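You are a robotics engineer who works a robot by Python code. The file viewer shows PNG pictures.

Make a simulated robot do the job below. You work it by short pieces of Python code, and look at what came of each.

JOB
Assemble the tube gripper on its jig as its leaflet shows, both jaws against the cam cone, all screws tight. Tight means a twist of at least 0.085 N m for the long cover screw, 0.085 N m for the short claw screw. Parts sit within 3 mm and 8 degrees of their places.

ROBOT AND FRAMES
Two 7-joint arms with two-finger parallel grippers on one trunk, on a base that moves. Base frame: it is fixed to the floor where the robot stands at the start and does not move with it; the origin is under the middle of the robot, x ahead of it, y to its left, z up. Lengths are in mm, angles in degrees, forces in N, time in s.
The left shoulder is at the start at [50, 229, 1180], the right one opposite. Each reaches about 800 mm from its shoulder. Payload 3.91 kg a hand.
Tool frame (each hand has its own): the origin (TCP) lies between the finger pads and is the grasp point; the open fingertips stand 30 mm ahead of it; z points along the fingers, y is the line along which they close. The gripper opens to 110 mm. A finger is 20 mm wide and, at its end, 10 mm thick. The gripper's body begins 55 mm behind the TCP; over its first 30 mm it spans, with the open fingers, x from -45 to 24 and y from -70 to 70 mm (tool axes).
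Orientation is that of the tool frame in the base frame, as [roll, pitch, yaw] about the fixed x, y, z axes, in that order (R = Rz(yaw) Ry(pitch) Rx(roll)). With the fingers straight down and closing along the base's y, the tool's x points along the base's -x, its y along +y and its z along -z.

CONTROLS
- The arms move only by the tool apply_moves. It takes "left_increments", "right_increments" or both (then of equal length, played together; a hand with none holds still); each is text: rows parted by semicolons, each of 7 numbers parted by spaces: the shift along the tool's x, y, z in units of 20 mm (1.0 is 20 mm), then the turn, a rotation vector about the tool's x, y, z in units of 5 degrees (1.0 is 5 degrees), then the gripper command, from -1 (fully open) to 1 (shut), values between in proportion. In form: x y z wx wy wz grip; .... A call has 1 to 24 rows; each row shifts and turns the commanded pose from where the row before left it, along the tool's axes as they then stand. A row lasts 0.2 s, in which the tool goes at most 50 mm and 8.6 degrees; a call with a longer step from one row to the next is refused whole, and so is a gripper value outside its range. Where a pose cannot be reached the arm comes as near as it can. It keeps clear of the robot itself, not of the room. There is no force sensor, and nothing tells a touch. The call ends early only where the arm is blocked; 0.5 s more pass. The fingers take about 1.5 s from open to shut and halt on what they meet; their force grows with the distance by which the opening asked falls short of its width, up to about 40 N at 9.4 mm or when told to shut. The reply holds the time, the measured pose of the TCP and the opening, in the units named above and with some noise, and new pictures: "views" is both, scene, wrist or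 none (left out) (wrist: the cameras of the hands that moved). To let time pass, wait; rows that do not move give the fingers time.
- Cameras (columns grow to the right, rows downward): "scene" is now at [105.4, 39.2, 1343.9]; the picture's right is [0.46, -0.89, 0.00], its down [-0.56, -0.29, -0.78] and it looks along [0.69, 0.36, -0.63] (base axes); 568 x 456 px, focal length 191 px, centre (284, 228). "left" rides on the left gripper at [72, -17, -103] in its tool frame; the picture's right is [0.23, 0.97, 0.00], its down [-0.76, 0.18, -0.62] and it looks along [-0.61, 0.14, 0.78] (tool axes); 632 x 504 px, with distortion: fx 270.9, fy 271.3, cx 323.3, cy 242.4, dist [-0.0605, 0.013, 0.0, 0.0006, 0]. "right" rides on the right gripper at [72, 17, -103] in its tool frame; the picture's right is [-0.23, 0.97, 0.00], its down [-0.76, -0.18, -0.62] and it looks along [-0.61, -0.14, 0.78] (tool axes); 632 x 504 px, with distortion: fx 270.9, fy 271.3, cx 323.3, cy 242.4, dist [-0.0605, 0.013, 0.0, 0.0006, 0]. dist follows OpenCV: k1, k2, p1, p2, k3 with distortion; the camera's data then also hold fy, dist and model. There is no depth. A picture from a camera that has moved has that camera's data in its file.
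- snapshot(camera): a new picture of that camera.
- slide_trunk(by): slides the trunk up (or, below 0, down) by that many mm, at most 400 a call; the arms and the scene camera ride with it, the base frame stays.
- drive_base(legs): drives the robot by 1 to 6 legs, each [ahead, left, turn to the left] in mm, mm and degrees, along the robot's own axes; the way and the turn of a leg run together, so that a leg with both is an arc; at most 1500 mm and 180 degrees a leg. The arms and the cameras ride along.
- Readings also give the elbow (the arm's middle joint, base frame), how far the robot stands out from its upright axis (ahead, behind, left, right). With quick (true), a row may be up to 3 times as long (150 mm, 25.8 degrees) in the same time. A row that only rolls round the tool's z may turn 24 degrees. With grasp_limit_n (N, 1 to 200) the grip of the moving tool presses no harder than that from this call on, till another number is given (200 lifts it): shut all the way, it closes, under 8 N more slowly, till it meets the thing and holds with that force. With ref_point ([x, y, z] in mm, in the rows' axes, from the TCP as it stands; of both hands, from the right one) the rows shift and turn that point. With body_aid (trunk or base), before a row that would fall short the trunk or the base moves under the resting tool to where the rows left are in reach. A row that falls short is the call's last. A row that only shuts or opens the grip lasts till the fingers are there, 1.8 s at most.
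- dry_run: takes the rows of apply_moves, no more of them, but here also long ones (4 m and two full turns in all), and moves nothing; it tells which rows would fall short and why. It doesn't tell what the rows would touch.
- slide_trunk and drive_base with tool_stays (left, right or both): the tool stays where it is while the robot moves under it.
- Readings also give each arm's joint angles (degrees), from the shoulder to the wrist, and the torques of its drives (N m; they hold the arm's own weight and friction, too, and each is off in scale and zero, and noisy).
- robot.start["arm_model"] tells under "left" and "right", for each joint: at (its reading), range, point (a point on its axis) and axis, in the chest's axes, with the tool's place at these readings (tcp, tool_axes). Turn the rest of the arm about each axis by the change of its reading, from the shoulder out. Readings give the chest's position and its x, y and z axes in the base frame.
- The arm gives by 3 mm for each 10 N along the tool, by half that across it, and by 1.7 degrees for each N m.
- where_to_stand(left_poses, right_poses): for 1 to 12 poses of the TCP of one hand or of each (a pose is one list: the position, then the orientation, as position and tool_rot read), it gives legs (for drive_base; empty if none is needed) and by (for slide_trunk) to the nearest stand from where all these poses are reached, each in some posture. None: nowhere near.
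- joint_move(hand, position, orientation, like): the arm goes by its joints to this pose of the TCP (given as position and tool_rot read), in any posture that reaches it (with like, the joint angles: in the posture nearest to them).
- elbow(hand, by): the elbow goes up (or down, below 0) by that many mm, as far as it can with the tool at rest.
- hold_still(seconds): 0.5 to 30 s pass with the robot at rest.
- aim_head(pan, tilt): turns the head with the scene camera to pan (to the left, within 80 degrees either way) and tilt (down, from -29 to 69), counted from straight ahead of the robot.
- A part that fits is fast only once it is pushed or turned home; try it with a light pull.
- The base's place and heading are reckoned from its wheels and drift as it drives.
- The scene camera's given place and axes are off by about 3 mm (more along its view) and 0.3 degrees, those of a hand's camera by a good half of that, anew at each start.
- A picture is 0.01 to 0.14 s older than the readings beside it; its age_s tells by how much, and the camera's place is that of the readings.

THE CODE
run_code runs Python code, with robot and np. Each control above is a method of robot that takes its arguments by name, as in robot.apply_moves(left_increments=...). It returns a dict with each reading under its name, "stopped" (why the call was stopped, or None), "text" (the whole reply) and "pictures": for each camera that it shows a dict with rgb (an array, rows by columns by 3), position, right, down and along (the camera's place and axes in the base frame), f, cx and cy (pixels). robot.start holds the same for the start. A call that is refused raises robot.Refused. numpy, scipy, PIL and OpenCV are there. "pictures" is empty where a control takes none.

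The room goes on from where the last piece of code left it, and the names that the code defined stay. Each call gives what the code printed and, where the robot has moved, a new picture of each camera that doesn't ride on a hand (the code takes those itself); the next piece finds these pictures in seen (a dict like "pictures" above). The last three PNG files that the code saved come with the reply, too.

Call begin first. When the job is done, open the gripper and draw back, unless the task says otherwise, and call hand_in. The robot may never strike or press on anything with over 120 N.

Request:
begin()

```text
The code runs in /workdir/runs/start0.
time_s: 0.0
left_position: [315.8, 270.7, 1103.8]
left_tool_rot: [-180.0, 0.0, 180.0]
left_finger_gap: 109.9
left_joint angles: [-20.9, 117.7, 37.4, 130.3, -61.6, 83.4, -127.5]
left_joint torques: [6.06, 7.25, 5.24, -3.06, -0.02, 0.09, 0.0]
left_elbow: [118.8, 498.6, 1317.2]
right_position: [415.6, -30.4, 1143.6]
right_tool_rot: [179.9, 0.0, 180.0]
right_finger_gap: 110.3
right_joint angles: [103.6, 18.8, -78.6, 94.5, -75.5, 104.3, -101.1]
right_joint torques: [13.11, -0.95, 4.59, -2.44, -0.07, -0.13, -0.11]
right_elbow: [338.1, -310.7, 1252.7]
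trunk travel left (down, up): [-400.0, 103.0]
robot x, y, heading: [1.9, -0.7, -0.1]
stands out: [460.0, 295.0, 570.0, 371.0]
chest position: [0.5, -0.3, 1181.7]
chest axes: [[1.0, 0.0, 0.0], [0.0, 1.0, 0.0], [0.0, 0.0, 1.0]]
head pan, tilt: [27.3, 39.1]
at 0 s; pictures: scene
```

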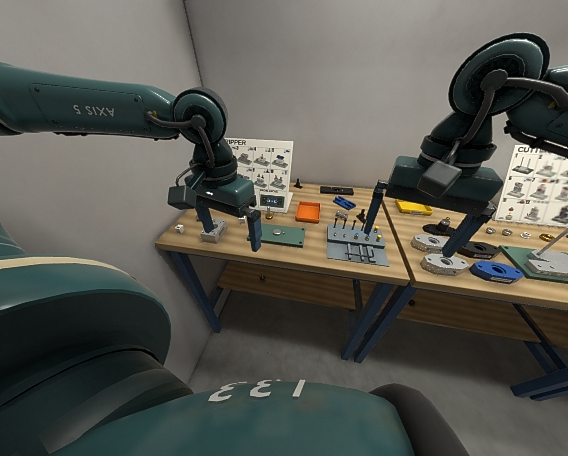

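```python
from PIL import Image
import cv2, time
print(robot.start.keys())
print(robot.start['arm_model'])
print({k:(v if k!='rgb' else v.shape) for k,v in robot.start['pictures']['scene'].items()})
def save(p,name,sc=1,box=None):
    im=Image.fromarray(p['rgb'] if isinstance(p,dict) else p)
    if box: im=im.crop(box)
    if sc!=1: im=im.resize((int(im.width*sc),int(im.height*sc)),Image.LANCZOS)
    im.save(name)
r=robot.snapshot(camera='left'); print(r['text']); pl=r['pictures']['left']; save(pl,'l.png',2)
print({k:(v if k!='rgb' else v.shape) for k,v in pl.items()})
r=robot.snapshot(camera='right'); pr=r['pictures']['right']; save(pr,'r.png',2)
save(robot.start['pictures']['scene'],'s.png',4,(140,110,440,310))
```

```text
dict_keys(['stopped', 'text', 'time_s', 'left_position', 'left_tool_rot', 'left_finger_gap', 'left_joint angles', 'left_joint torques', 'left_elbow', 'right_position', 'right_tool_rot', 'right_finger_gap', 'right_joint angles', 'right_joint torques', 'right_elbow', 'trunk travel left (down, up)', 'robot x, y, heading', 'stands out', 'chest position', 'chest axes', 'head pan, tilt', 'pictures', 'arm_model'])
{'left': {'at': [-20.94, 117.71, 37.39, 130.3, -61.57, 83.4, -127.49], 'range': [[-66.0, 170.0], [-23.0, 147.0], [-147.0, 147.0], [2.0, 144.0], [-164.0, 164.0], [-115.0, 115.0], [-172.0, 172.0]], 'point': [[50.0, 164.6, 0.0], [50.0, 229.0, 0.0], [65.5, 311.3, 40.4], [120.2, 497.8, 139.0], [192.9, 432.0, 137.4], [316.3, 271.3, 114.1], [316.3, 271.2, 59.1]], 'axis': [[0.0, -1.0, 0.0], [0.9339, 0.0, -0.3575], [-0.1662, -0.8853, -0.4342], [0.3157, 0.3694, -0.874], [-0.605, 0.7879, 0.1145], [0.7931, 0.6091, -0.0008], [0.0004, 0.0008, 1.0]], 'slides': [False, False, False, False, False, False, False], 'tcp': [316.2, 271.1, -75.9], 'tool_axes': [[-1.0,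 -0.0005, 0.0004], [-0.0005, 1.0, -0.0008], [-0.0004, -0.0008, -1.0]]}, 'right': {'at': [103.58, 18.76, -78.57, 94.53, -75.51, 104.32, -101.06], 'range': [[-66.0, 170.0], [-23.0, 147.0], [-147.0, 147.0], [2.0, 144.0], [-164.0, 164.0], [-115.0, 115.0], [-172.0, 172.0]], 'point': [[50.0, -164.6, 0.0], [50.0, -229.0, 0.0], [135.6, -258.9, 20.7], [340.5, -310.2, 74.2], [377.2, -223.9, 102.9], [415.2, -29.9, 153.6], [415.2, -29.9, 98.6]], 'axis': [[0.0, -1.0, 0.0], [0.2348, 0.0, -0.9721], [0.9204, -0.3217, 0.2223], [-0.2921, -0.1876, 0.9378], [0.1865, 0.9506, 0.2482], [-0.9813, 0.1926, -0.0002], [0.0004, 0.0009, -1.0]], 'slides': [False, False, False, False, False, False, False], 'tcp': [415.3, -29.8, -36.4], 'tool_axes': [[-1.0, 0.0007, -0.0004], [0.0007, 1.0, 0.0009], [0.0004, 0.0009, -1.0]]}}
{'position': array([ 105.4,   39.2, 1343.9]), 'right': array([ 0.4584, -0.8888,  0.    ]), 'down': array([-0.5611, -0.2894, -0.7755]), 'along': array([ 0.6892,  0.3555, -0.6313]), 'f': 190.9, 'cx': 284.0, 'cy': 228.0, 'age_s': 0.026, 'rgb': (456, 568, 3)}
taken
{'position': array([ 243.9,  253. , 1208. ]), 'right': array([-0.2271,  0.9738, -0.0023]), 'down': array([0.7608, 0.1789, 0.6238]), 'along': array([ 0.6079,  0.1399, -0.7815]), 'f': 270.9, 'cx': 323.3, 'cy': 242.4, 'fy': 271.3, 'dist': array([-0.0605,  0.013 ,  0.    ,  0.0006,  0.    ]), 'model': 'radial', 'age_s': 0.027, 'rgb': (504, 632, 3)}
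at 0 s; pictures: l.png, r.png, s.png
```

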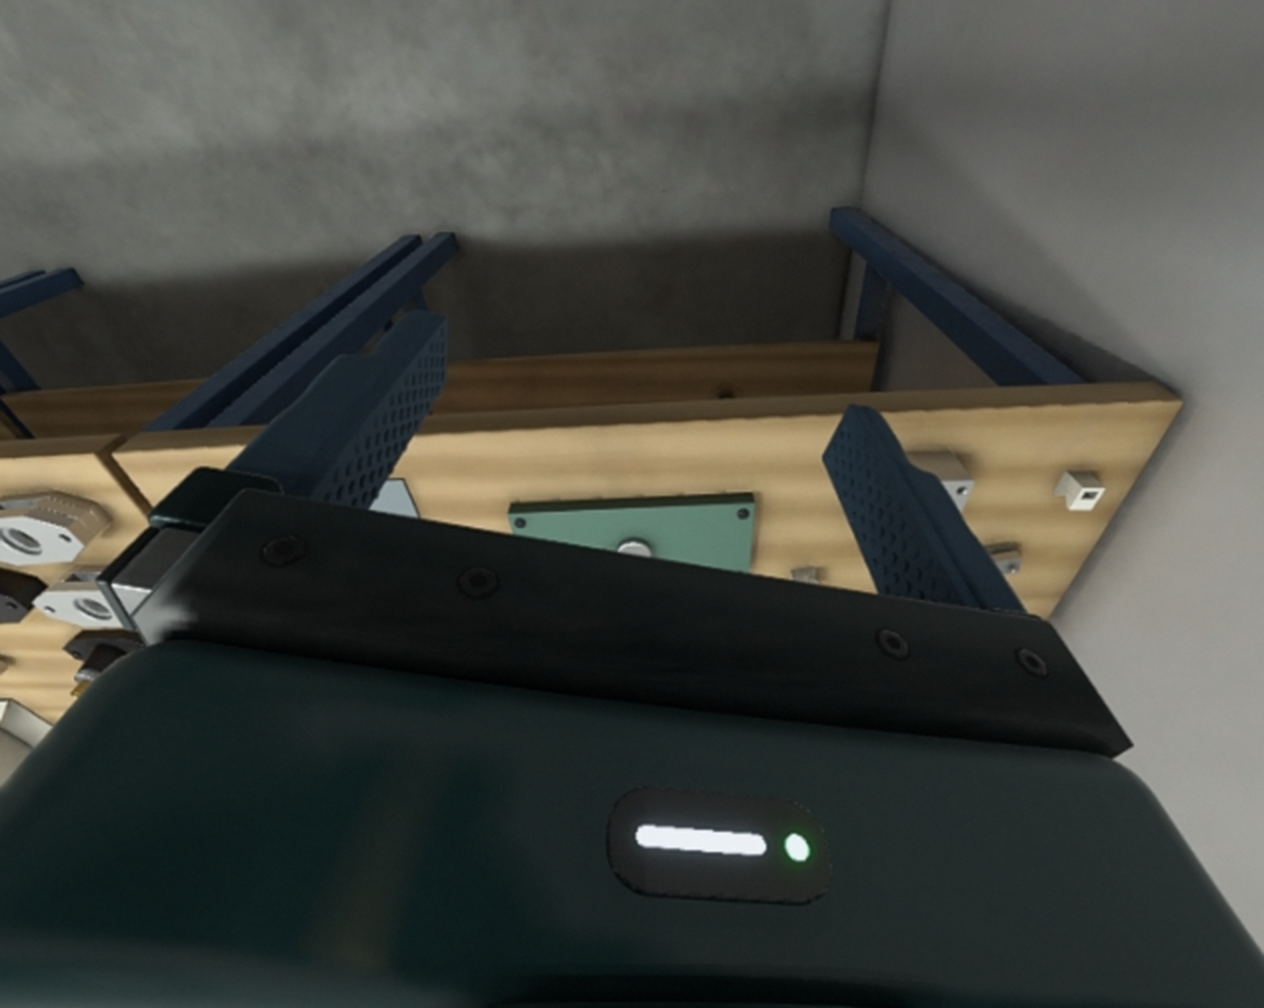

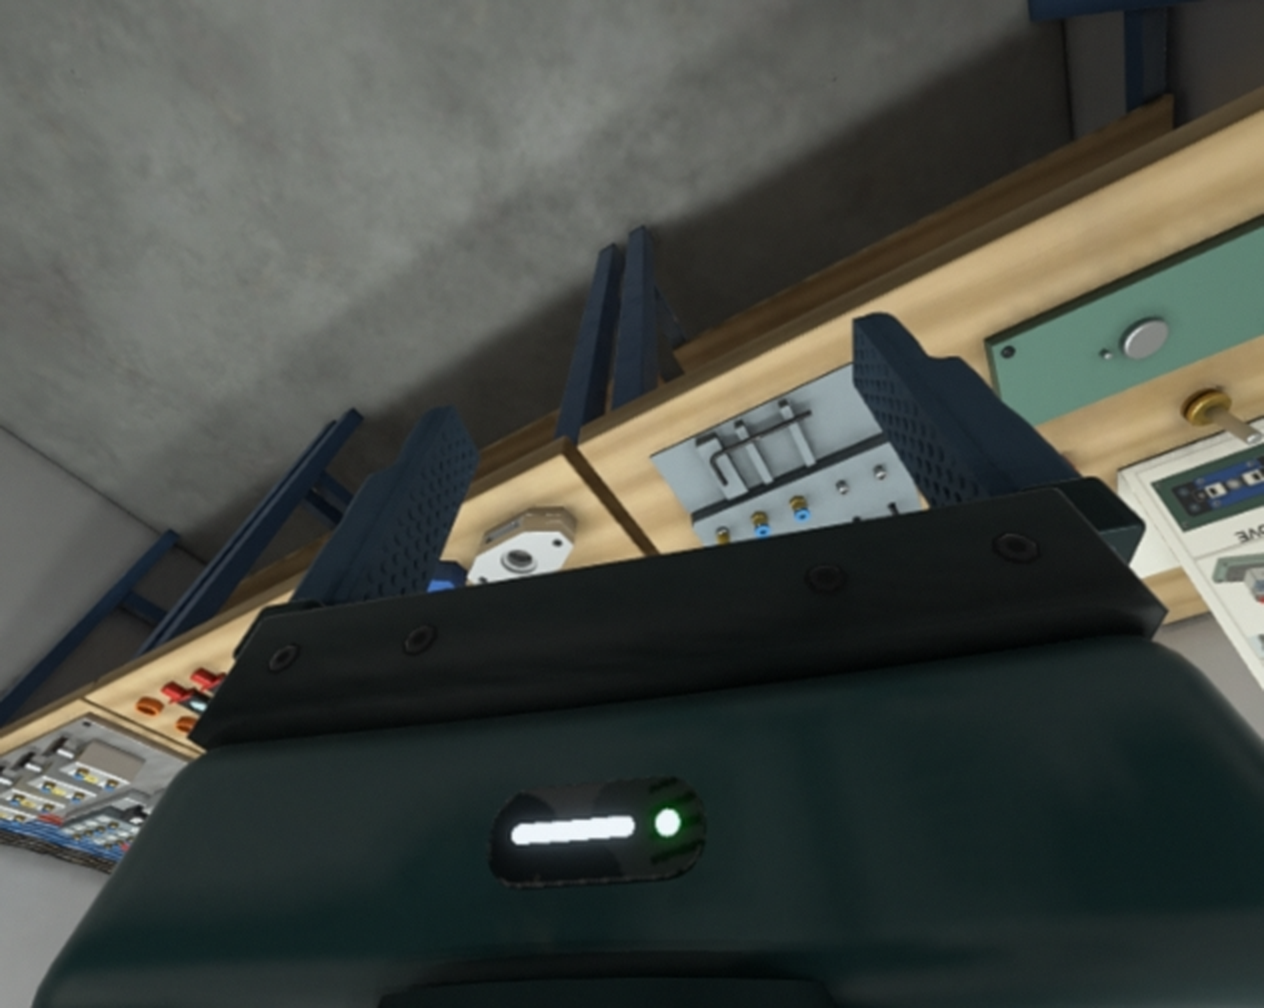

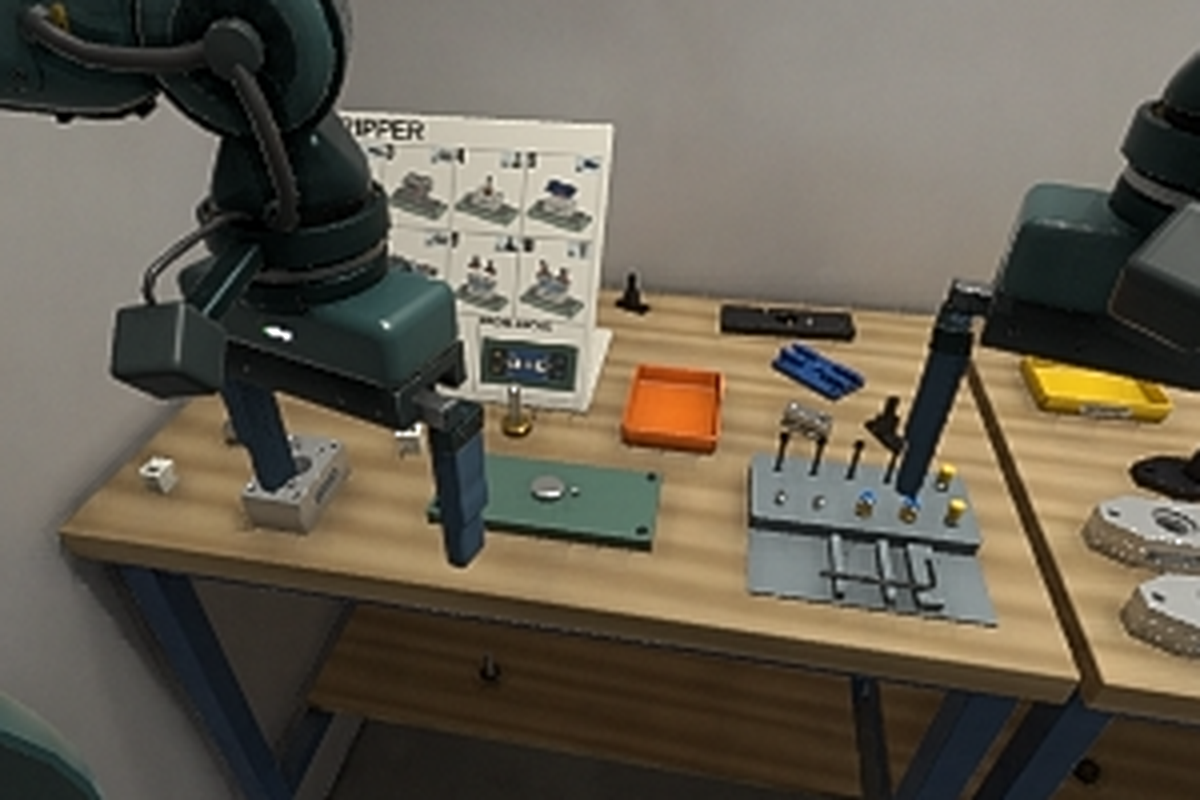

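```python
from scipy.spatial.transform import Rotation as Rot
np.set_printoptions(precision=2,suppress=True,linewidth=150)
def ray(p,u,v):
    if 'dist' in p:
        K=np.array([[p['f'],0,p['cx']],[0,p['fy'],p['cy']],[0,0,1]])
        x,y=cv2.undistortPointsIter(np.array([[[u,v]]],float),K,np.array(p['dist'],float),None,None,(3,50,1e-9))[0,0]
    else:
        x=(u-p['cx'])/p['f']; y=(v-p['cy'])/p['f']
    d=x*np.array(p['right'])+y*np.array(p['down'])+np.array(p['along'])
    return np.array(p['position'],float),d/np.linalg.norm(d)
def proj(p,X):
    X=np.atleast_2d(np.array(X,float))-p['position']
    z=X@p['along']; x=X@p['right']/z; y=X@p['down']/z
    if 'dist' in p:
        k1,k2,p1,p2,k3=p['dist']; r2=x*x+y*y; f=1+k1*r2+k2*r2*r2+k3*r2**3
        x,y=x*f+2*p1*x*y+p2*(r2+2*x*x), y*f+p1*(r2+2*y*y)+2*p2*x*y
        return np.stack([x*p['f']+p['cx'],y*p['fy']+p['cy']],-1)
    return np.stack([x*p['f']+p['cx'],y*p['f']+p['cy']],-1)
def onz(p,u,v,z):
    o,d=ray(p,u,v); return o+d*(z-o[2])/d[2]
def tri(*obs):
    A=np.zeros((3,3));b=np.zeros(3)
    for p,u,v in obs:
        o,d=ray(p,u,v); M=np.eye(3)-np.outer(d,d); A+=M;b+=M@o
    X=np.linalg.solve(A,b)
    return X,[np.round(proj(p,X)[0]-[u,v],1) for p,u,v in obs]
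ps=robot.start['pictures']['scene']
print(tri((ps,140+547/4,110+487/4),(pl,634/2,548/2),(pr,1145/2,338/2)))
print(tri((ps,140+62/4,110+533/4),(pl,1183/2,401/2)))
print(tri((ps,140+1078/4,110+682/4),(pl,108/2,452/2),(pr,574/2,445/2)))
for n,(u,v) in dict(backR=(960,315),backM=(600,288),leafBR=(585,408),leafBL=(475,402),tray=(670,420),blk=(785,325),blue=(818,372),body=(295,490)).items():
    print(n,onz(ps,140+u/4,110+v/4,800))
```

```text
(array([580.83, 317.96, 872.97]), [array([-0.6,  0.9]), array([-0.8,  2. ]), array([-0.1,  0.4])])
(array([343.02, 700.04, 853.88]), [array([-0.5, -0.3]), array([-1.5, -0.4])])
(array([ 592.44, -138.26,  850.2 ]), [array([-1. ,  0.1]), array([-0.5, -0.1]), array([-0.9,  0.9])])
backR [1298.53    2.36  800.  ]
backM [1131.95  525.42  800.  ]
leafBR [817.69 393.87 800.  ]
leafBL [765.61 524.25 800.  ]
tray [842.37 289.1  800.  ]
blk [1146.56  228.71  800.  ]
blue [1037.62  153.91  800.  ]
body [530.15 605.01 800.  ]
at 0 s; pictures: none, as the robot has not moved
```

```python
th=np.radians(16.6); A_=np.array([np.cos(th),np.sin(th),0]); L_=np.array([-np.sin(th),np.cos(th),0])
def T(X): return np.array([X@A_,X@L_,X[2]])
for uv in [(885,5),(862,200)]:
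    print('wall',T(onz(pl,uv[0]/2,uv[1]/2,0)))
print('scene wall',T(onz(ps,185,385,0)),T(onz(ps,213,333,0)))
for n,(u,v) in dict(backR=(960,315),backM=(600,288),leafBR=(585,408),leafBL=(475,402),tray=(670,420),blk=(785,325),blue=(818,372),body=(295,490),rack=(860,510)).items():
    print(n,T(onz(ps,140+u/4,110+v/4,855)))
r=robot.aim_head(pan=75,tilt=35); save(r['pictures']['scene'],'a.png',2)
r=robot.aim_head(pan=-40,tilt=45); save(r['pictures']['scene'],'b.png',2)
r=robot.aim_head(pan=20,tilt=60); save(r['pictures']['scene'],'c.png',2)
print(r['text'])
```

```text
wall [239.21 584.49   0.  ]
wall [551.78 595.81   0.  ]
scene wall [277.06 597.47   0.  ] [559.21 572.67   0.  ]
backR [1130.53 -330.67  855.  ]
backM [1121.35  162.68  855.  ]
leafBR [816.86 130.06 855.  ]
leafBL [805.48 255.74 855.  ]
tray [811.22  33.47 855.  ]
blk [1057.74  -96.67  855.  ]
blue [ 944.7  -133.13  855.  ]
body [623.4  385.78 855.  ]
rack [ 696.14 -158.6   855.  ]
time_s: 5.6
left_position: [315.8, 270.7, 1103.8]
left_tool_rot: [-180.0, 0.0, 180.0]
left_finger_gap: 109.9
left_joint angles: [-20.9, 117.7, 37.4, 130.3, -61.6, 83.4, -127.5]
left_joint torques: [5.98, 7.18, 5.55, -3.16, -0.06, 0.09, 0.0]
left_elbow: [118.8, 498.6, 1317.2]
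right_position: [415.6, -30.4, 1143.6]
right_tool_rot: [179.9, 0.0, 180.0]
right_finger_gap: 110.3
right_joint angles: [103.6, 18.8, -78.6, 94.5, -75.5, 104.3, -101.1]
right_joint torques: [13.23, -1.54, 4.76, -2.89, -0.03, -0.19, -0.15]
right_elbow: [338.1, -310.7, 1252.7]
trunk travel left (down, up): [-400.0, 103.0]
robot x, y, heading: [1.9, -0.7, -0.1]
stands out: [460.0, 295.0, 570.0, 371.0]
chest position: [0.5, -0.3, 1181.7]
chest axes: [[1.0, 0.0, 0.0], [0.0, 1.0, 0.0], [0.0, 0.0, 1.0]]
head pan, tilt: [20.0, 60.1]
at 6 s; pictures: scene, a.png, b.png, c.png
```

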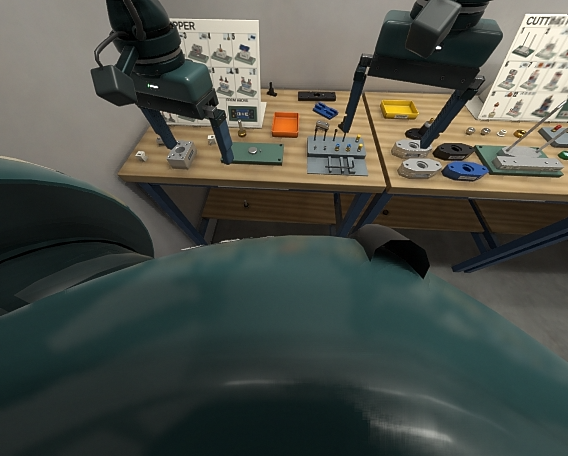

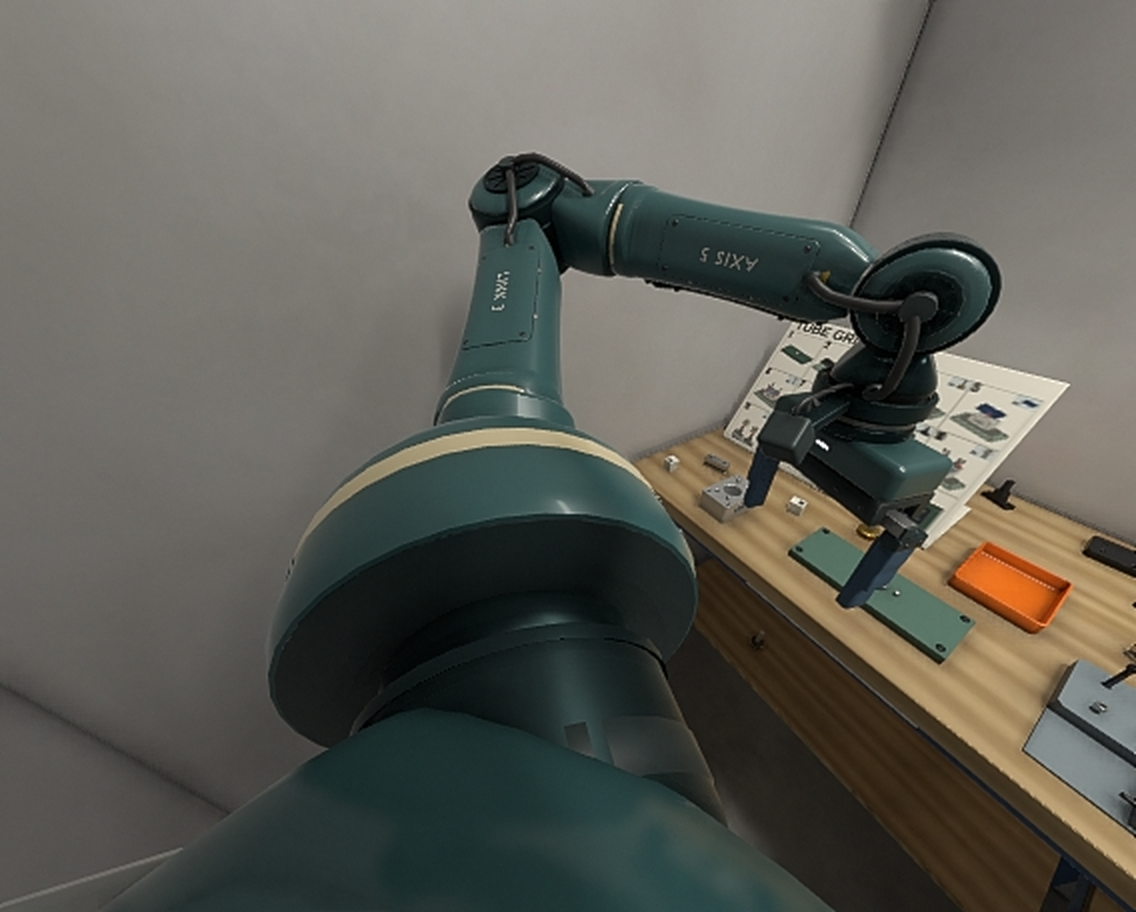

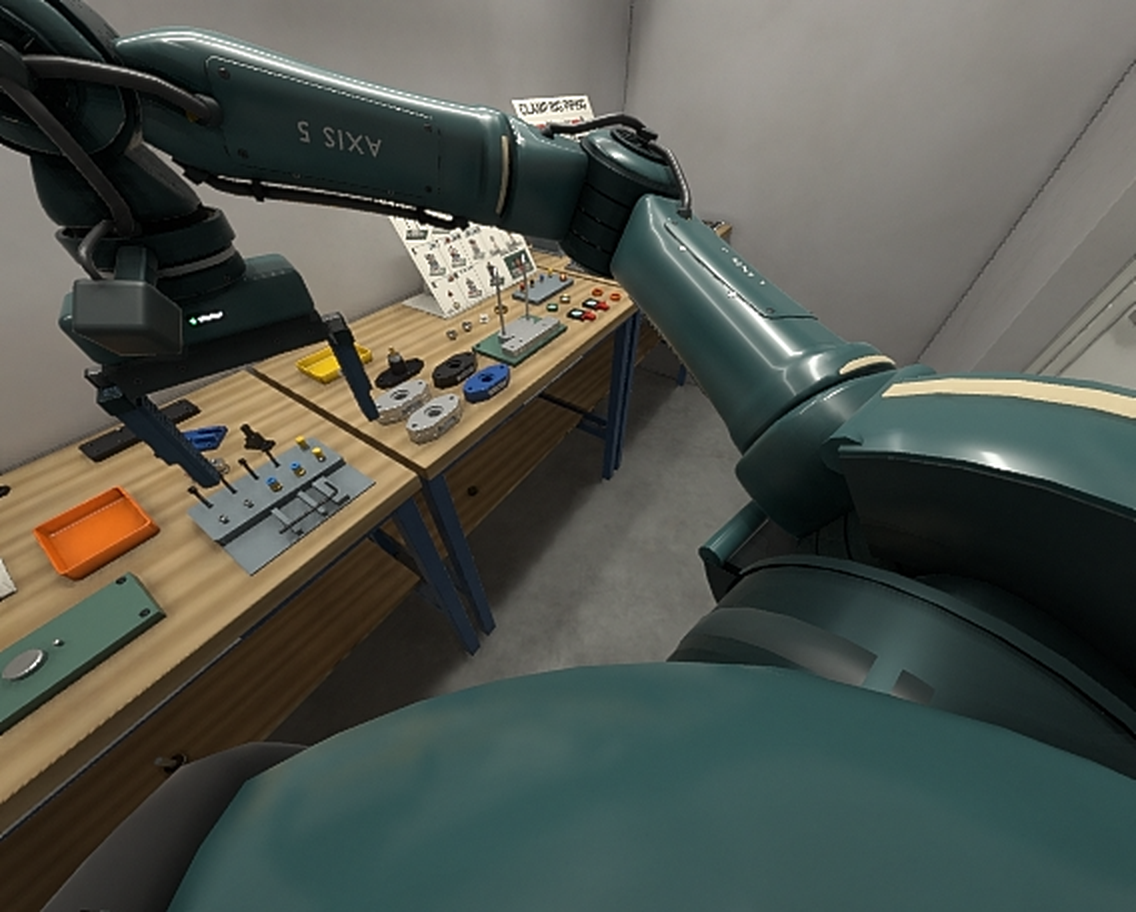

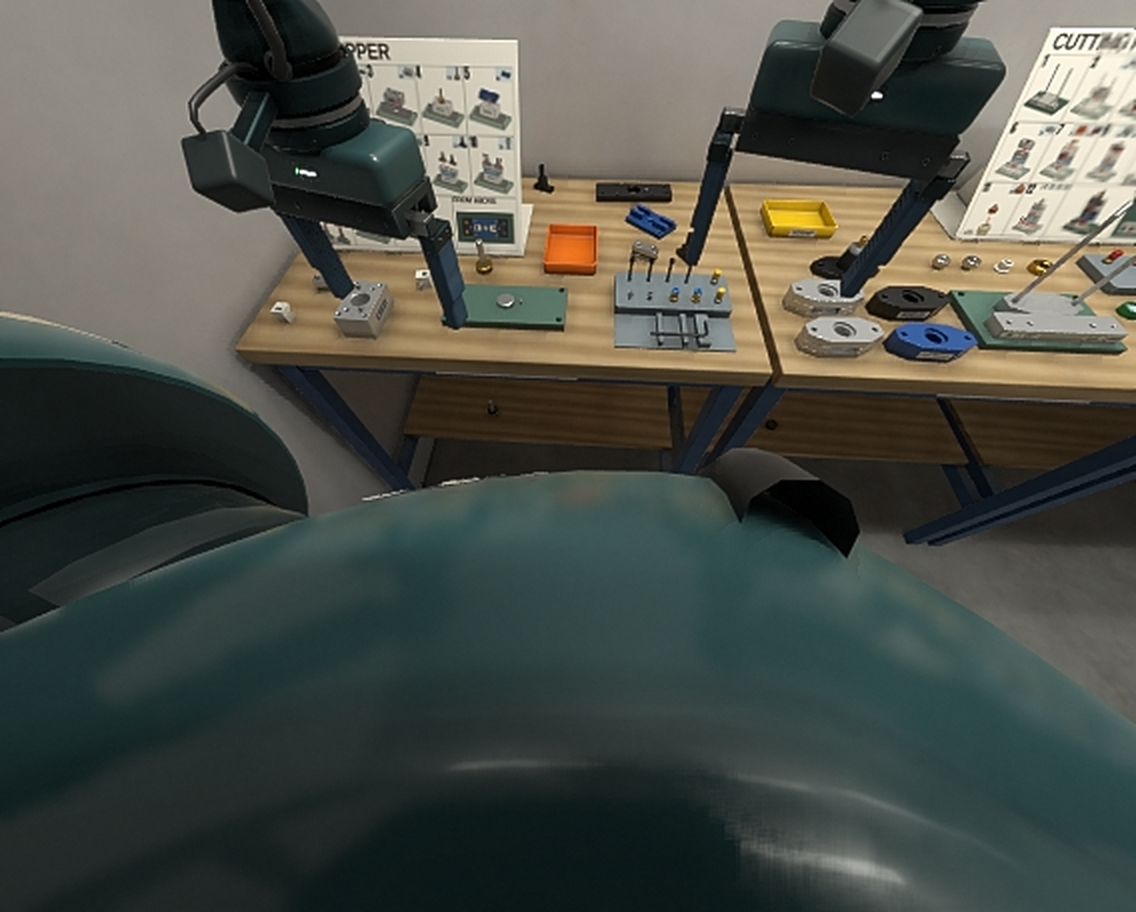

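```python
r=robot.drive_base(legs=[[20,-45,0],[0,0,16.7],[130,0,0]]); print(r['text'])
r=robot.aim_head(pan=15,tilt=45); save(r['pictures']['scene'],'a.png',2)
```

```text
time_s: 8.8
left_position: [376.6, 340.2, 1104.0]
left_tool_rot: [180.0, -0.2, -163.9]
left_finger_gap: 109.9
left_joint angles: [-20.9, 117.7, 37.4, 130.3, -61.6, 83.4, -127.5]
left_joint torques: [6.16, 7.1, 5.28, -3.0, 0.05, 0.11, 0.0]
left_elbow: [124.2, 504.7, 1320.8]
right_position: [556.3, 79.1, 1142.7]
right_tool_rot: [179.9, -0.1, -164.0]
right_finger_gap: 110.3
right_joint angles: [103.6, 18.8, -78.6, 94.5, -75.5, 104.3, -101.1]
right_joint torques: [13.12, -0.87, 5.52, -2.98, -0.06, -0.11, -0.16]
right_elbow: [559.4, -213.0, 1253.9]
trunk travel left (down, up): [-400.0, 103.0]
robot x, y, heading: [148.0, -8.9, 15.8]
stands out: [461.0, 295.0, 570.0, 371.0]
chest position: [147.3, -7.8, 1180.6]
chest axes: [[0.9612, 0.276, -0.0005], [-0.276, 0.9612, 0.0], [0.0005, 0.0002, 1.0]]
head pan, tilt: [20.0, 60.1]
at 10 s; pictures: scene, a.png
```

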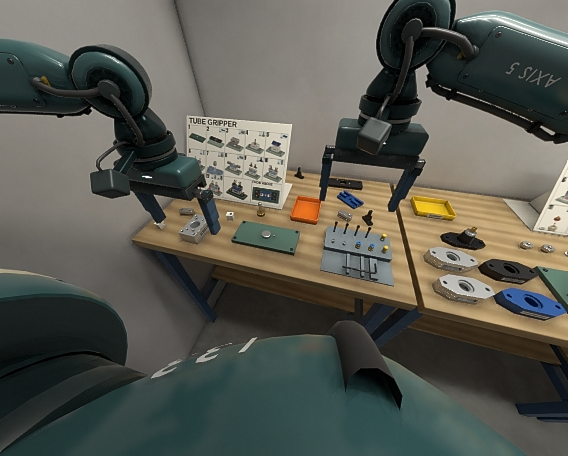

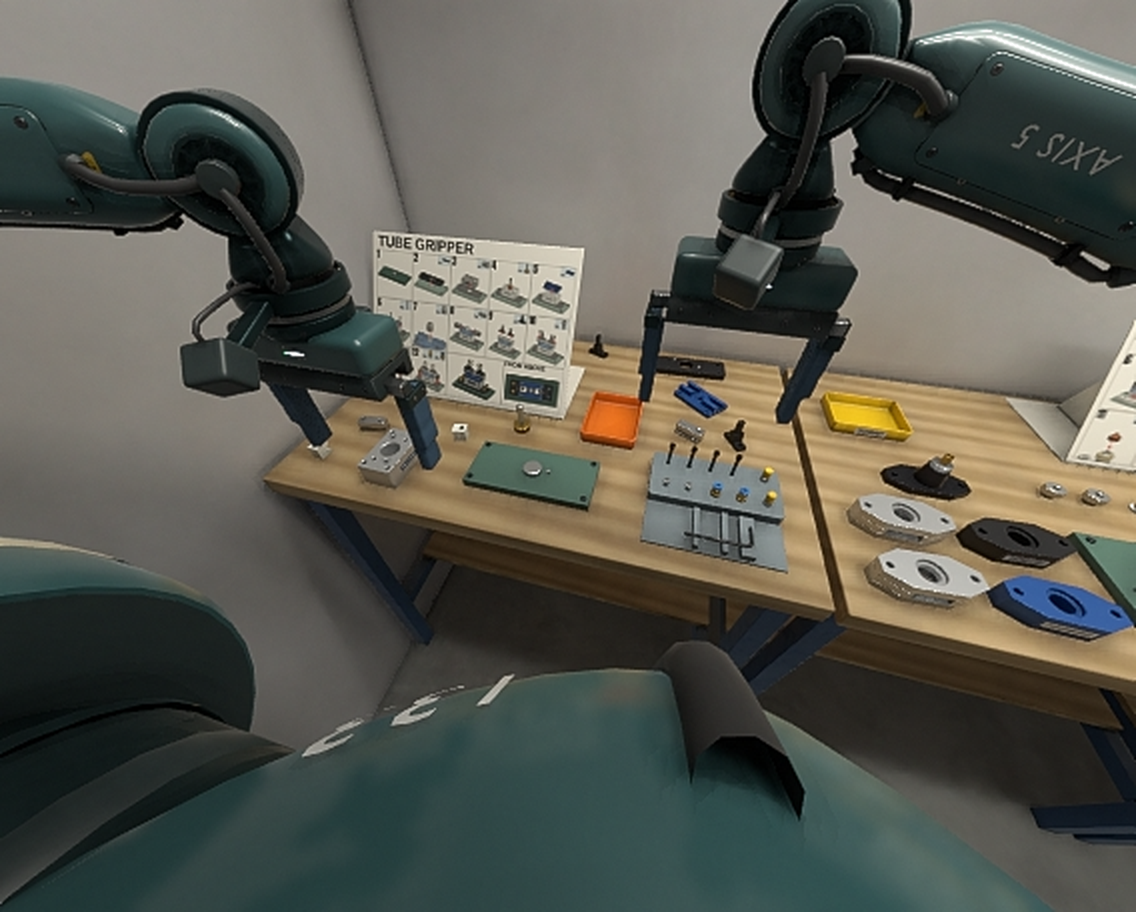

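```python
RT=np.array([A_,L_,[0,0,1.]])   # base -> table frame
def picT(p):
    q=dict(p)
    for k in ('position','right','down','along'): q[k]=RT@np.array(p[k],float)
    return q
S={}
def upd(r):
    for k,v in r.items():
        if k not in('pictures',): S[k]=v
    if r.get('stopped'): print('STOPPED:',r['stopped'])
    return r
def pose(h):
    return RT@np.array(S[h+'_position'],float), RT@Rot.from_euler('xyz',S[h+'_tool_rot'],degrees=True).as_matrix()
def snap(c):
    p=picT(robot.snapshot(camera=c)['pictures'][c])
    if c!='scene': p['tcp']=pose(c)
    return p
def Rz(a): return Rot.from_euler('z',a,degrees=True).as_matrix()
def Ry(a): return Rot.from_euler('y',a,degrees=True).as_matrix()
def Rx(a): return Rot.from_euler('x',a,degrees=True).as_matrix()
R0=np.diag([-1.,1,-1])
def down(yaw=0,lean=0,side=0):
    # yaw about vertical; lean>0: fingers point ahead (toward tool -x); side: about the tool x
    return Rz(yaw)@Ry(-lean)@Rx(side)@R0
def undown(R):
    e=Rot.from_matrix(R@R0.T).as_euler('ZYX',degrees=True); return np.array([e[0],-e[1],e[2]])
def st(h=None):
    for hh in ([h] if h else ['left','right']):
        p,R=pose(hh); print(hh,p,undown(R),'gap',S[hh+'_finger_gap'],'q',S[hh+'_joint angles'],'elb',RT@np.array(S[hh+'_elbow']))
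upd(r); st()
p1=picT(r['pictures']['scene']); p0=picT(ps)
print(tri((p0,140+612/4,110+124/4),(p1,585/2,248/2)))
print(tri((p0,140+586/4,110+409/4),(p1,564/2,418/2)))
print(tri((p0,140+547/4,110+487/4),(p1,533/2,467/2)))
for z in (1080,1100,1120): print(onz(p1,585/2,248/2,z),onz(p1,373/2,231/2,z))
print(onz(p1,564/2,418/2,853))
```

```text
left [ 458.22  218.5  1104.3 ] [-0.5 -0.1  0. ] gap 109.9 q [-20.9, 117.7, 37.4, 130.3, -61.6, 83.4, -127.5] elb [ 265.98  445.58 1320.  ]
right [ 555.88  -83.28 1143.  ] [-0.6 -0.1  0.2] gap 110.3 q [103.6, 18.8, -78.6, 94.5, -75.5, 104.3, -101.1] elb [ 479.64 -365.25 1255.5 ]
(array([1012.99,  135.87, 1105.22]), [array([0.1, 0.3]), array([-0.1, -0.3])])
(array([818.05, 127.63, 851.65]), [array([0.3, 0.3]), array([-0.4, -0.3])])
(array([663.1 , 139.67, 864.03]), [array([0.1, 0.1]), array([-0.1, -0.1])])
[1092.91  152.57 1080.  ] [1089.31  650.52 1080.  ]
[1026.68  138.31 1100.  ] [1023.36  597.25 1100.  ]
[ 960.44  124.06 1120.  ] [ 957.4   543.99 1120.  ]
[814.85 125.33 853.  ]
at 10 s; pictures: none, as the robot has not moved
```

```python
G={'left':-1.0,'right':-1.0}
CMD={h:pose(h) for h in('left','right')}
def g_of(w): return float(np.clip(1-2*w/110,-1,1))
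def mkrows(p0,R0_,wps,step=30,dstep=7.5):
    rows=[];p=np.array(p0,float);R=R0_.copy()
    for (p1,R1,g) in wps:
        p1=np.array(p1,float); rv=Rot.from_matrix(R.T@R1).as_rotvec(degrees=True)
        roll=np.linalg.norm(rv[:2])<1e-6 and np.linalg.norm(p1-p)<1e-6
        n=int(max(1,np.ceil(np.linalg.norm(p1-p)/step-1e-9),np.ceil(np.linalg.norm(rv)/dstep-1e-9)))
        dp=(p1-p)/n
        for i in range(n):
            rows.append(list(R.T@dp/20)+list(rv/n/5)+[g])
            R=R@Rot.from_rotvec(rv/n,degrees=True).as_matrix()
        p=p1;R=R1.copy()
    return rows
def fmt(rows): return '; '.join(' '.join('%.5f'%x for x in r) for r in rows)
def play(h,rows,**kw):
    for i in range(0,len(rows),24):
        r=upd(robot.apply_moves(**{h+'_increments':fmt(rows[i:i+24])},**kw))
        if r['stopped']: return False
    return True
def dry(h,wps,base=None):
    p,R=base or pose(h)
    rows=mkrows(p,R,[(a,b,G[h]) for a,b in wps],step=400,dstep=60)
    r=robot.dry_run(**{h+'_increments':fmt(rows)}); return r['text']
def mv(h,p=None,R=None,w=None,step=30,dstep=7.5,meas=False,v=True,**kw):
    p0,R0_=pose(h) if meas else CMD[h]
    if p is None: p=CMD[h][0]
    if R is None: R=CMD[h][1]
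    if w is not None: G[h]=g_of(w)
    ok=play(h,mkrows(p0,R0_,[(p,R,G[h])],step,dstep),**kw)
    CMD[h]=(np.array(p,float),R.copy()) if ok else pose(h)
    if v:
        pm,Rm=pose(h); print(h,'at',pm,undown(Rm),'err',pm-p,Rot.from_matrix(Rm@R.T).as_rotvec(degrees=True),'gap',S[h+'_finger_gap'])
    return ok
print(dry('left',[([600,260,1130],down(0,40)),([800,330,1085],down(0,40))]))
```

```text
every row is in reach
at 10 s; pictures: scene
```

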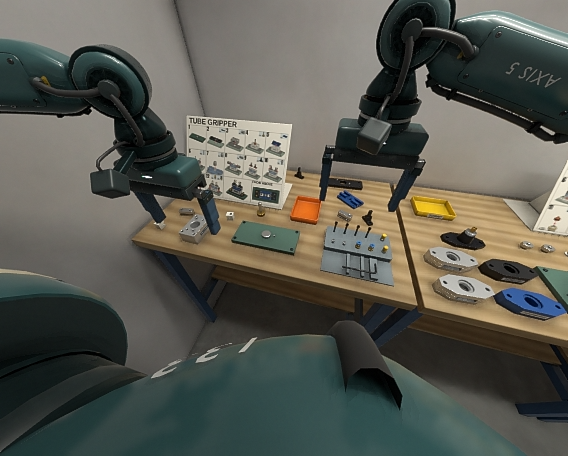

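```python
mv('left',[600,260,1130],down(0,40)); st('left')
mv('left',[800,330,1085],down(0,40)); st('left')
pa=snap('left'); save(pa['rgb'][::-1,::-1],'a.png',2)
```

```text
left at [ 601.12  258.54 1131.8 ] [ 0.1 40.2  0.1] err [ 1.12 -1.46  1.8 ] [ 0.08 -0.2   0.16] gap 109.9
left [ 601.12  258.54 1131.8 ] [ 0.1 40.2  0.1] gap 109.9 q [-23.1, 111.4, 34.9, 125.9, -100.5, 60.7, -124.1] elb [ 259.44  462.14 1287.6 ]
left at [ 801.53  329.13 1083.9 ] [-0.1 40.2 -0.1] err [ 1.53 -0.87 -1.1 ] [-0.08 -0.2  -0.16] gap 109.9
left [ 801.53  329.13 1083.9 ] [-0.1 40.2 -0.1] gap 109.9 q [-58.1, 133.6, 44.3, 73.5, -78.8, 39.3, -155.4] elb [ 389.18  393.31 1288.2 ]
at 14 s; pictures: scene, a.png
```

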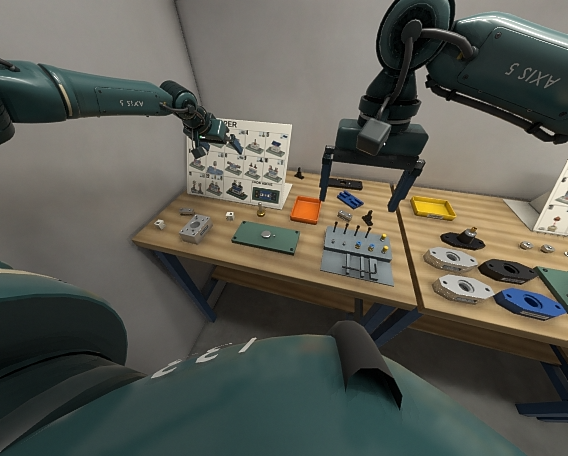

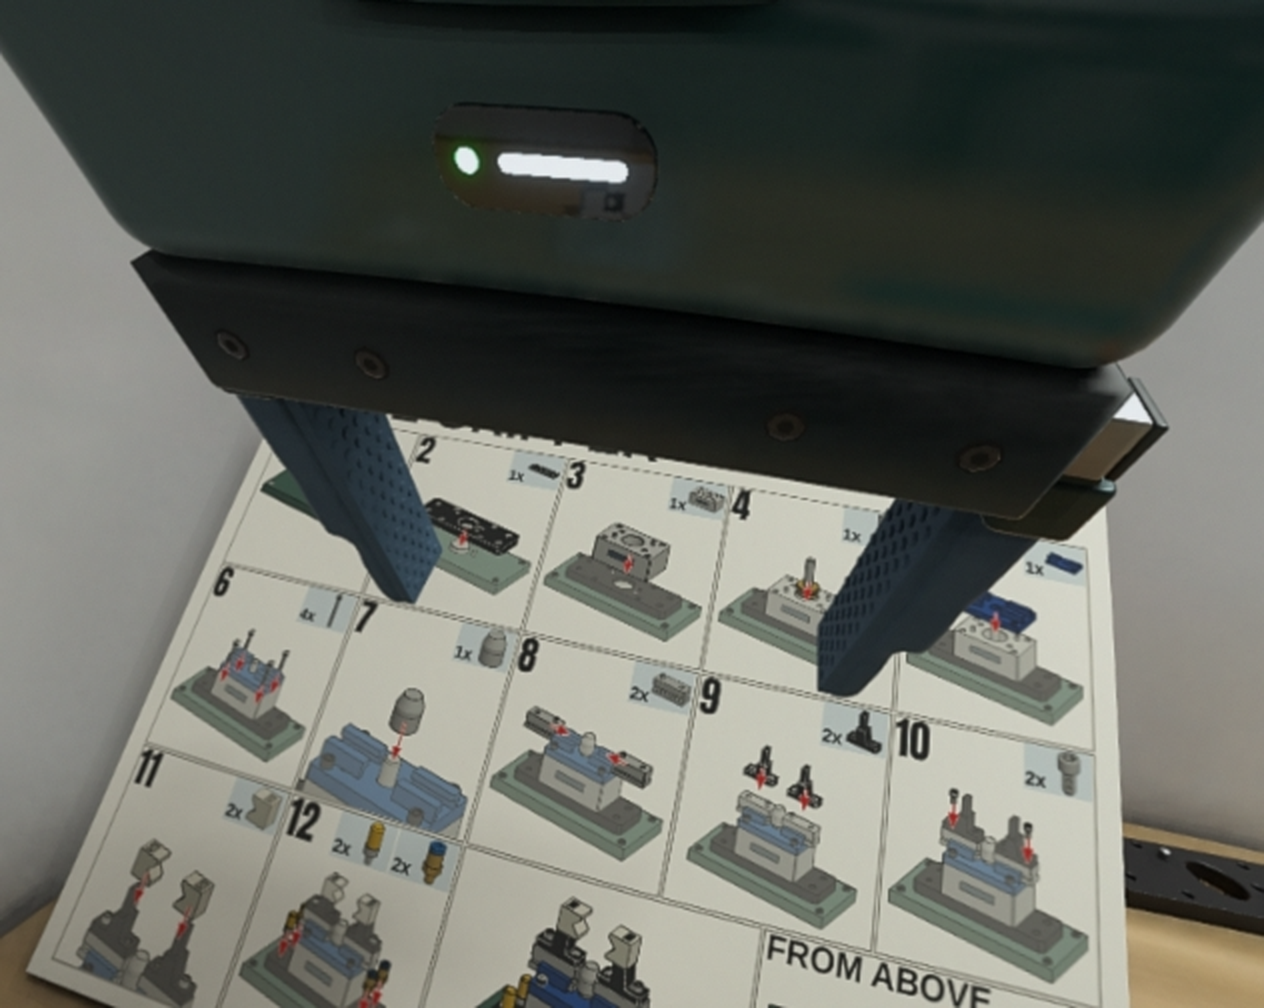

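```python
mv('left',[760,270,1010],down(0,40)); st('left')
pb=snap('left'); save(pb['rgb'][::-1,::-1],'a.png',2)
```

```text
left at [ 758.17  266.61 1011.  ] [-0.  40.3  0. ] err [-1.83 -3.39  1.  ] [ 0.  -0.3 -0. ] gap 109.9
left [ 758.17  266.61 1011.  ] [-0.  40.3  0. ] gap 109.9 q [-57.2, 135.2, 35.7, 92.1, -104.3, 31.7, -121.2] elb [ 393.1  386.5 1292. ]
at 15 s; pictures: scene, a.png
```

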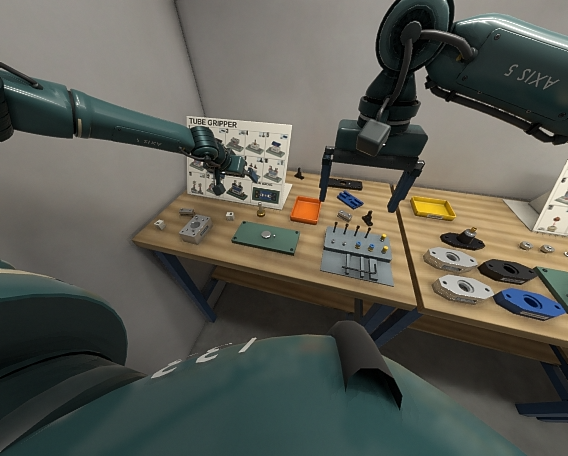

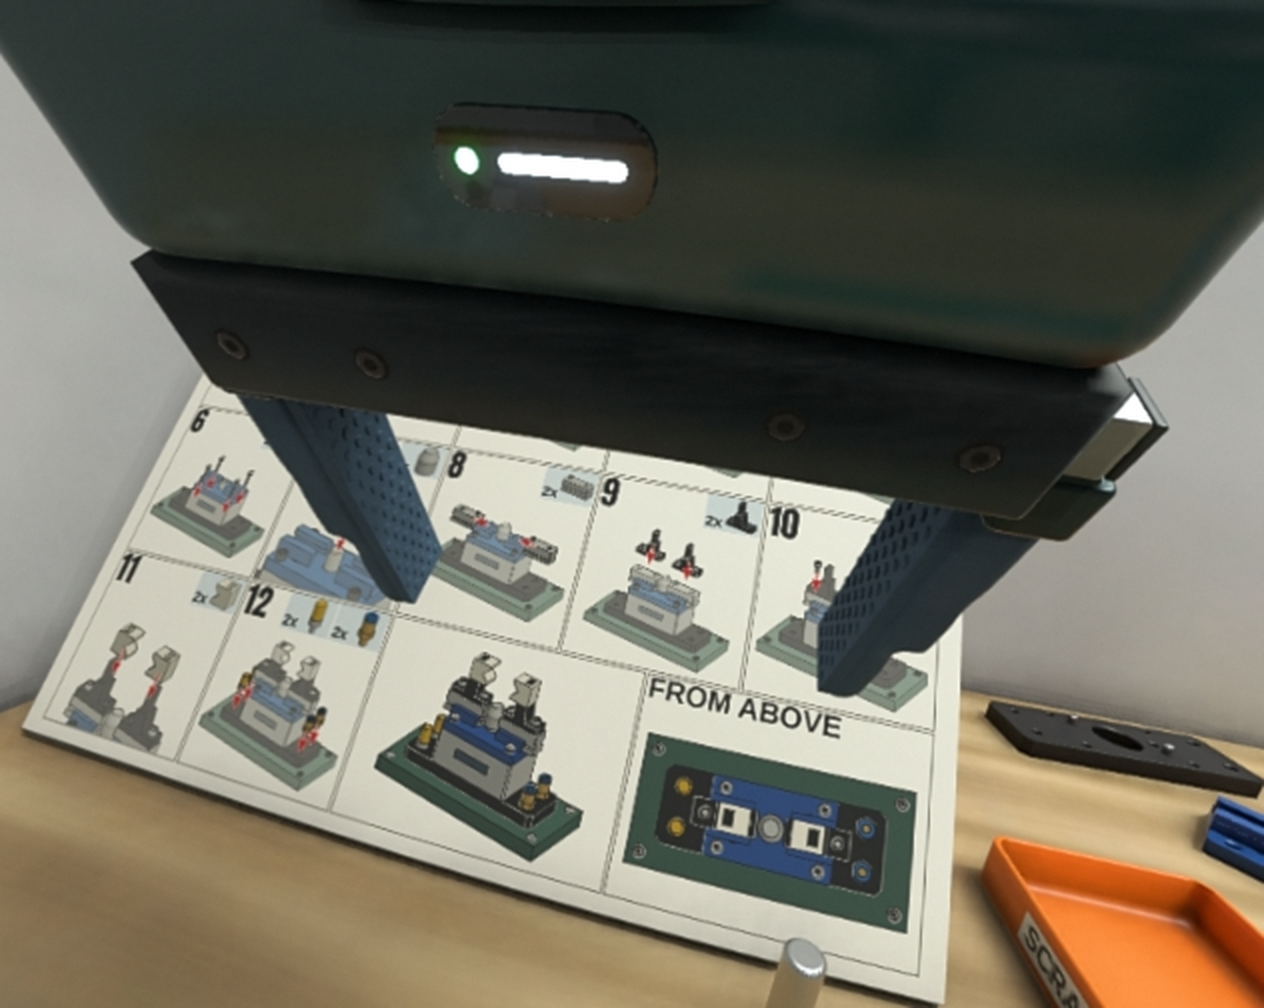

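```python
def F(p,u,v,sc=2): return (p,631-((u+.5)/sc-.5),503-((v+.5)/sc-.5))
pts=[]
for a,b in [((527,655),(456,465)),((709,696),(610,492)),((222,582),(200,420)),((27,971),(23,731)),((765,931),(646,674)),((303,820),(258,600)),((913,741),(785,522))]:
    X,e=tri(F(pa,*a),F(pb,*b)); print(X,e); pts.append(X)
pts=np.array(pts); c=pts.mean(0); n=np.linalg.svd(pts-c)[2][2]; n*=np.sign(n[2]); print(c,n,(pts-c)@n)
for i in range(3):
    upd(robot.hold_still(seconds=0.5)); print(pose('left')[0],undown(pose('left')[1]),pose('right')[0])
```

```text
[ 893.84  371.82 1004.33] [array([ 0.2, -0.1]), array([-0.2,  0.1])]
[ 893.66  290.87 1004.02] [array([-0.,  0.]), array([0., 0.])]
[ 894.78  532.4  1004.95] [array([-0.2,  0. ]), array([ 0.2, -0. ])]
[811.21 552.19 849.61] [array([ 0.5, -0.2]), array([-0.4,  0.1])]
[852.01 256.52 935.25] [array([ 0.5, -0.3]), array([-0.4,  0.2])]
[849.3  448.58 929.09] [array([ 0.4, -0.2]), array([-0.4,  0.1])]
[ 891.3   207.26 1004.35] [array([-0.5,  0.2]), array([ 0.4, -0.2])]
[869.44 379.95 961.66] [-0.87  0.01  0.49] [-0.66 -1.53  0.54 -1.74  1.07  2.51 -0.2 ]
[ 758.25  266.9  1010.9 ] [-0.  40.2 -0.1] [ 555.88  -83.28 1142.9 ]
[ 758.21  267.12 1011.  ] [-0.  40.2 -0.1] [ 555.88  -83.28 1142.9 ]
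[ 758.21  267.12 1011.  ] [-0.  40.2 -0.1] [ 555.88  -83.28 1143.  ]
at 16 s; pictures: scene
```

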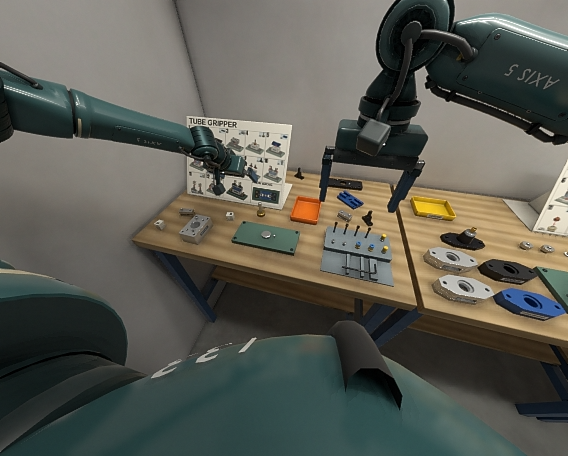

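```python
LC=c.copy(); LN=n.copy(); LU=np.array([0,0,1.])-LN*LN[2]; LU/=np.linalg.norm(LU); LR=np.cross(LU,LN)
def rectify(p,C,ex,ey,w,h,s,interp=cv2.INTER_CUBIC):
    # ex: picture's right, ey: picture's down; w,h in mm; s px/mm
    U,V=np.meshgrid((np.arange(int(w*s))-w*s/2+.5)/s,(np.arange(int(h*s))-h*s/2+.5)/s)
    X=np.array(C,float)+U[...,None]*np.array(ex,float)+V[...,None]*np.array(ey,float)
    uv=proj(p,X.reshape(-1,3)).reshape(U.shape+(2,)).astype(np.float32)
    return cv2.remap(p['rgb'],uv[...,0],uv[...,1],interp)
def lp(l,z):
    a=LC[0]-(LN[1]*(l-LC[1])+LN[2]*(z-LC[2]))/LN[0]; return np.array([a,l,z])
def multi(c,n=4):
    ps_=[snap(c) for i in range(n)]; p=ps_[-1]; p['rgb']=np.mean([q['rgb'] for q in ps_],0).round().astype(np.uint8); return p
LP={}
def look_panel(name,l,z,lean=60,d=65,off=38):
    P=lp(l,z); R=down(0,lean); t=P-d*R[:,2]-off*R[:,0]+np.array([0,5,0])
    tip=min((t+30*R[:,2]+s*10*R[:,0]-LC)@LN for s in(-1,1)); assert tip>25,tip
    if not mv('left',t,R,v=False): raise Exception('stop')
    upd(robot.hold_still(seconds=0.5))
    p=multi('left'); LP[name]=p
    return rectify(p,P,LR,-LU,96,100,6)
mv('left',[780,260,1100],down(0,60))
ims=[look_panel('5',169,1050),look_panel('4',250,1050),look_panel('3',331,1050),look_panel('2',412,1050)]
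st('left')
save(np.vstack([np.hstack(ims[3:1:-1]),np.hstack(ims[1::-1])]),'a.png')
```

```text
left at [ 779.94  258.45 1100.  ] [-0.  60.1  0. ] err [-0.06 -1.55  0.  ] [ 0.  -0.1 -0. ] gap 109.9
left [ 863.8   398.32 1115.1 ] [-0.  60.2  0. ] gap 109.9 q [-67.4, 132.2, 50.5, 57.4, -72.1, 20.2, -172.0] elb [ 402.22  394.33 1252.8 ]
at 24 s; pictures: scene, a.png
```

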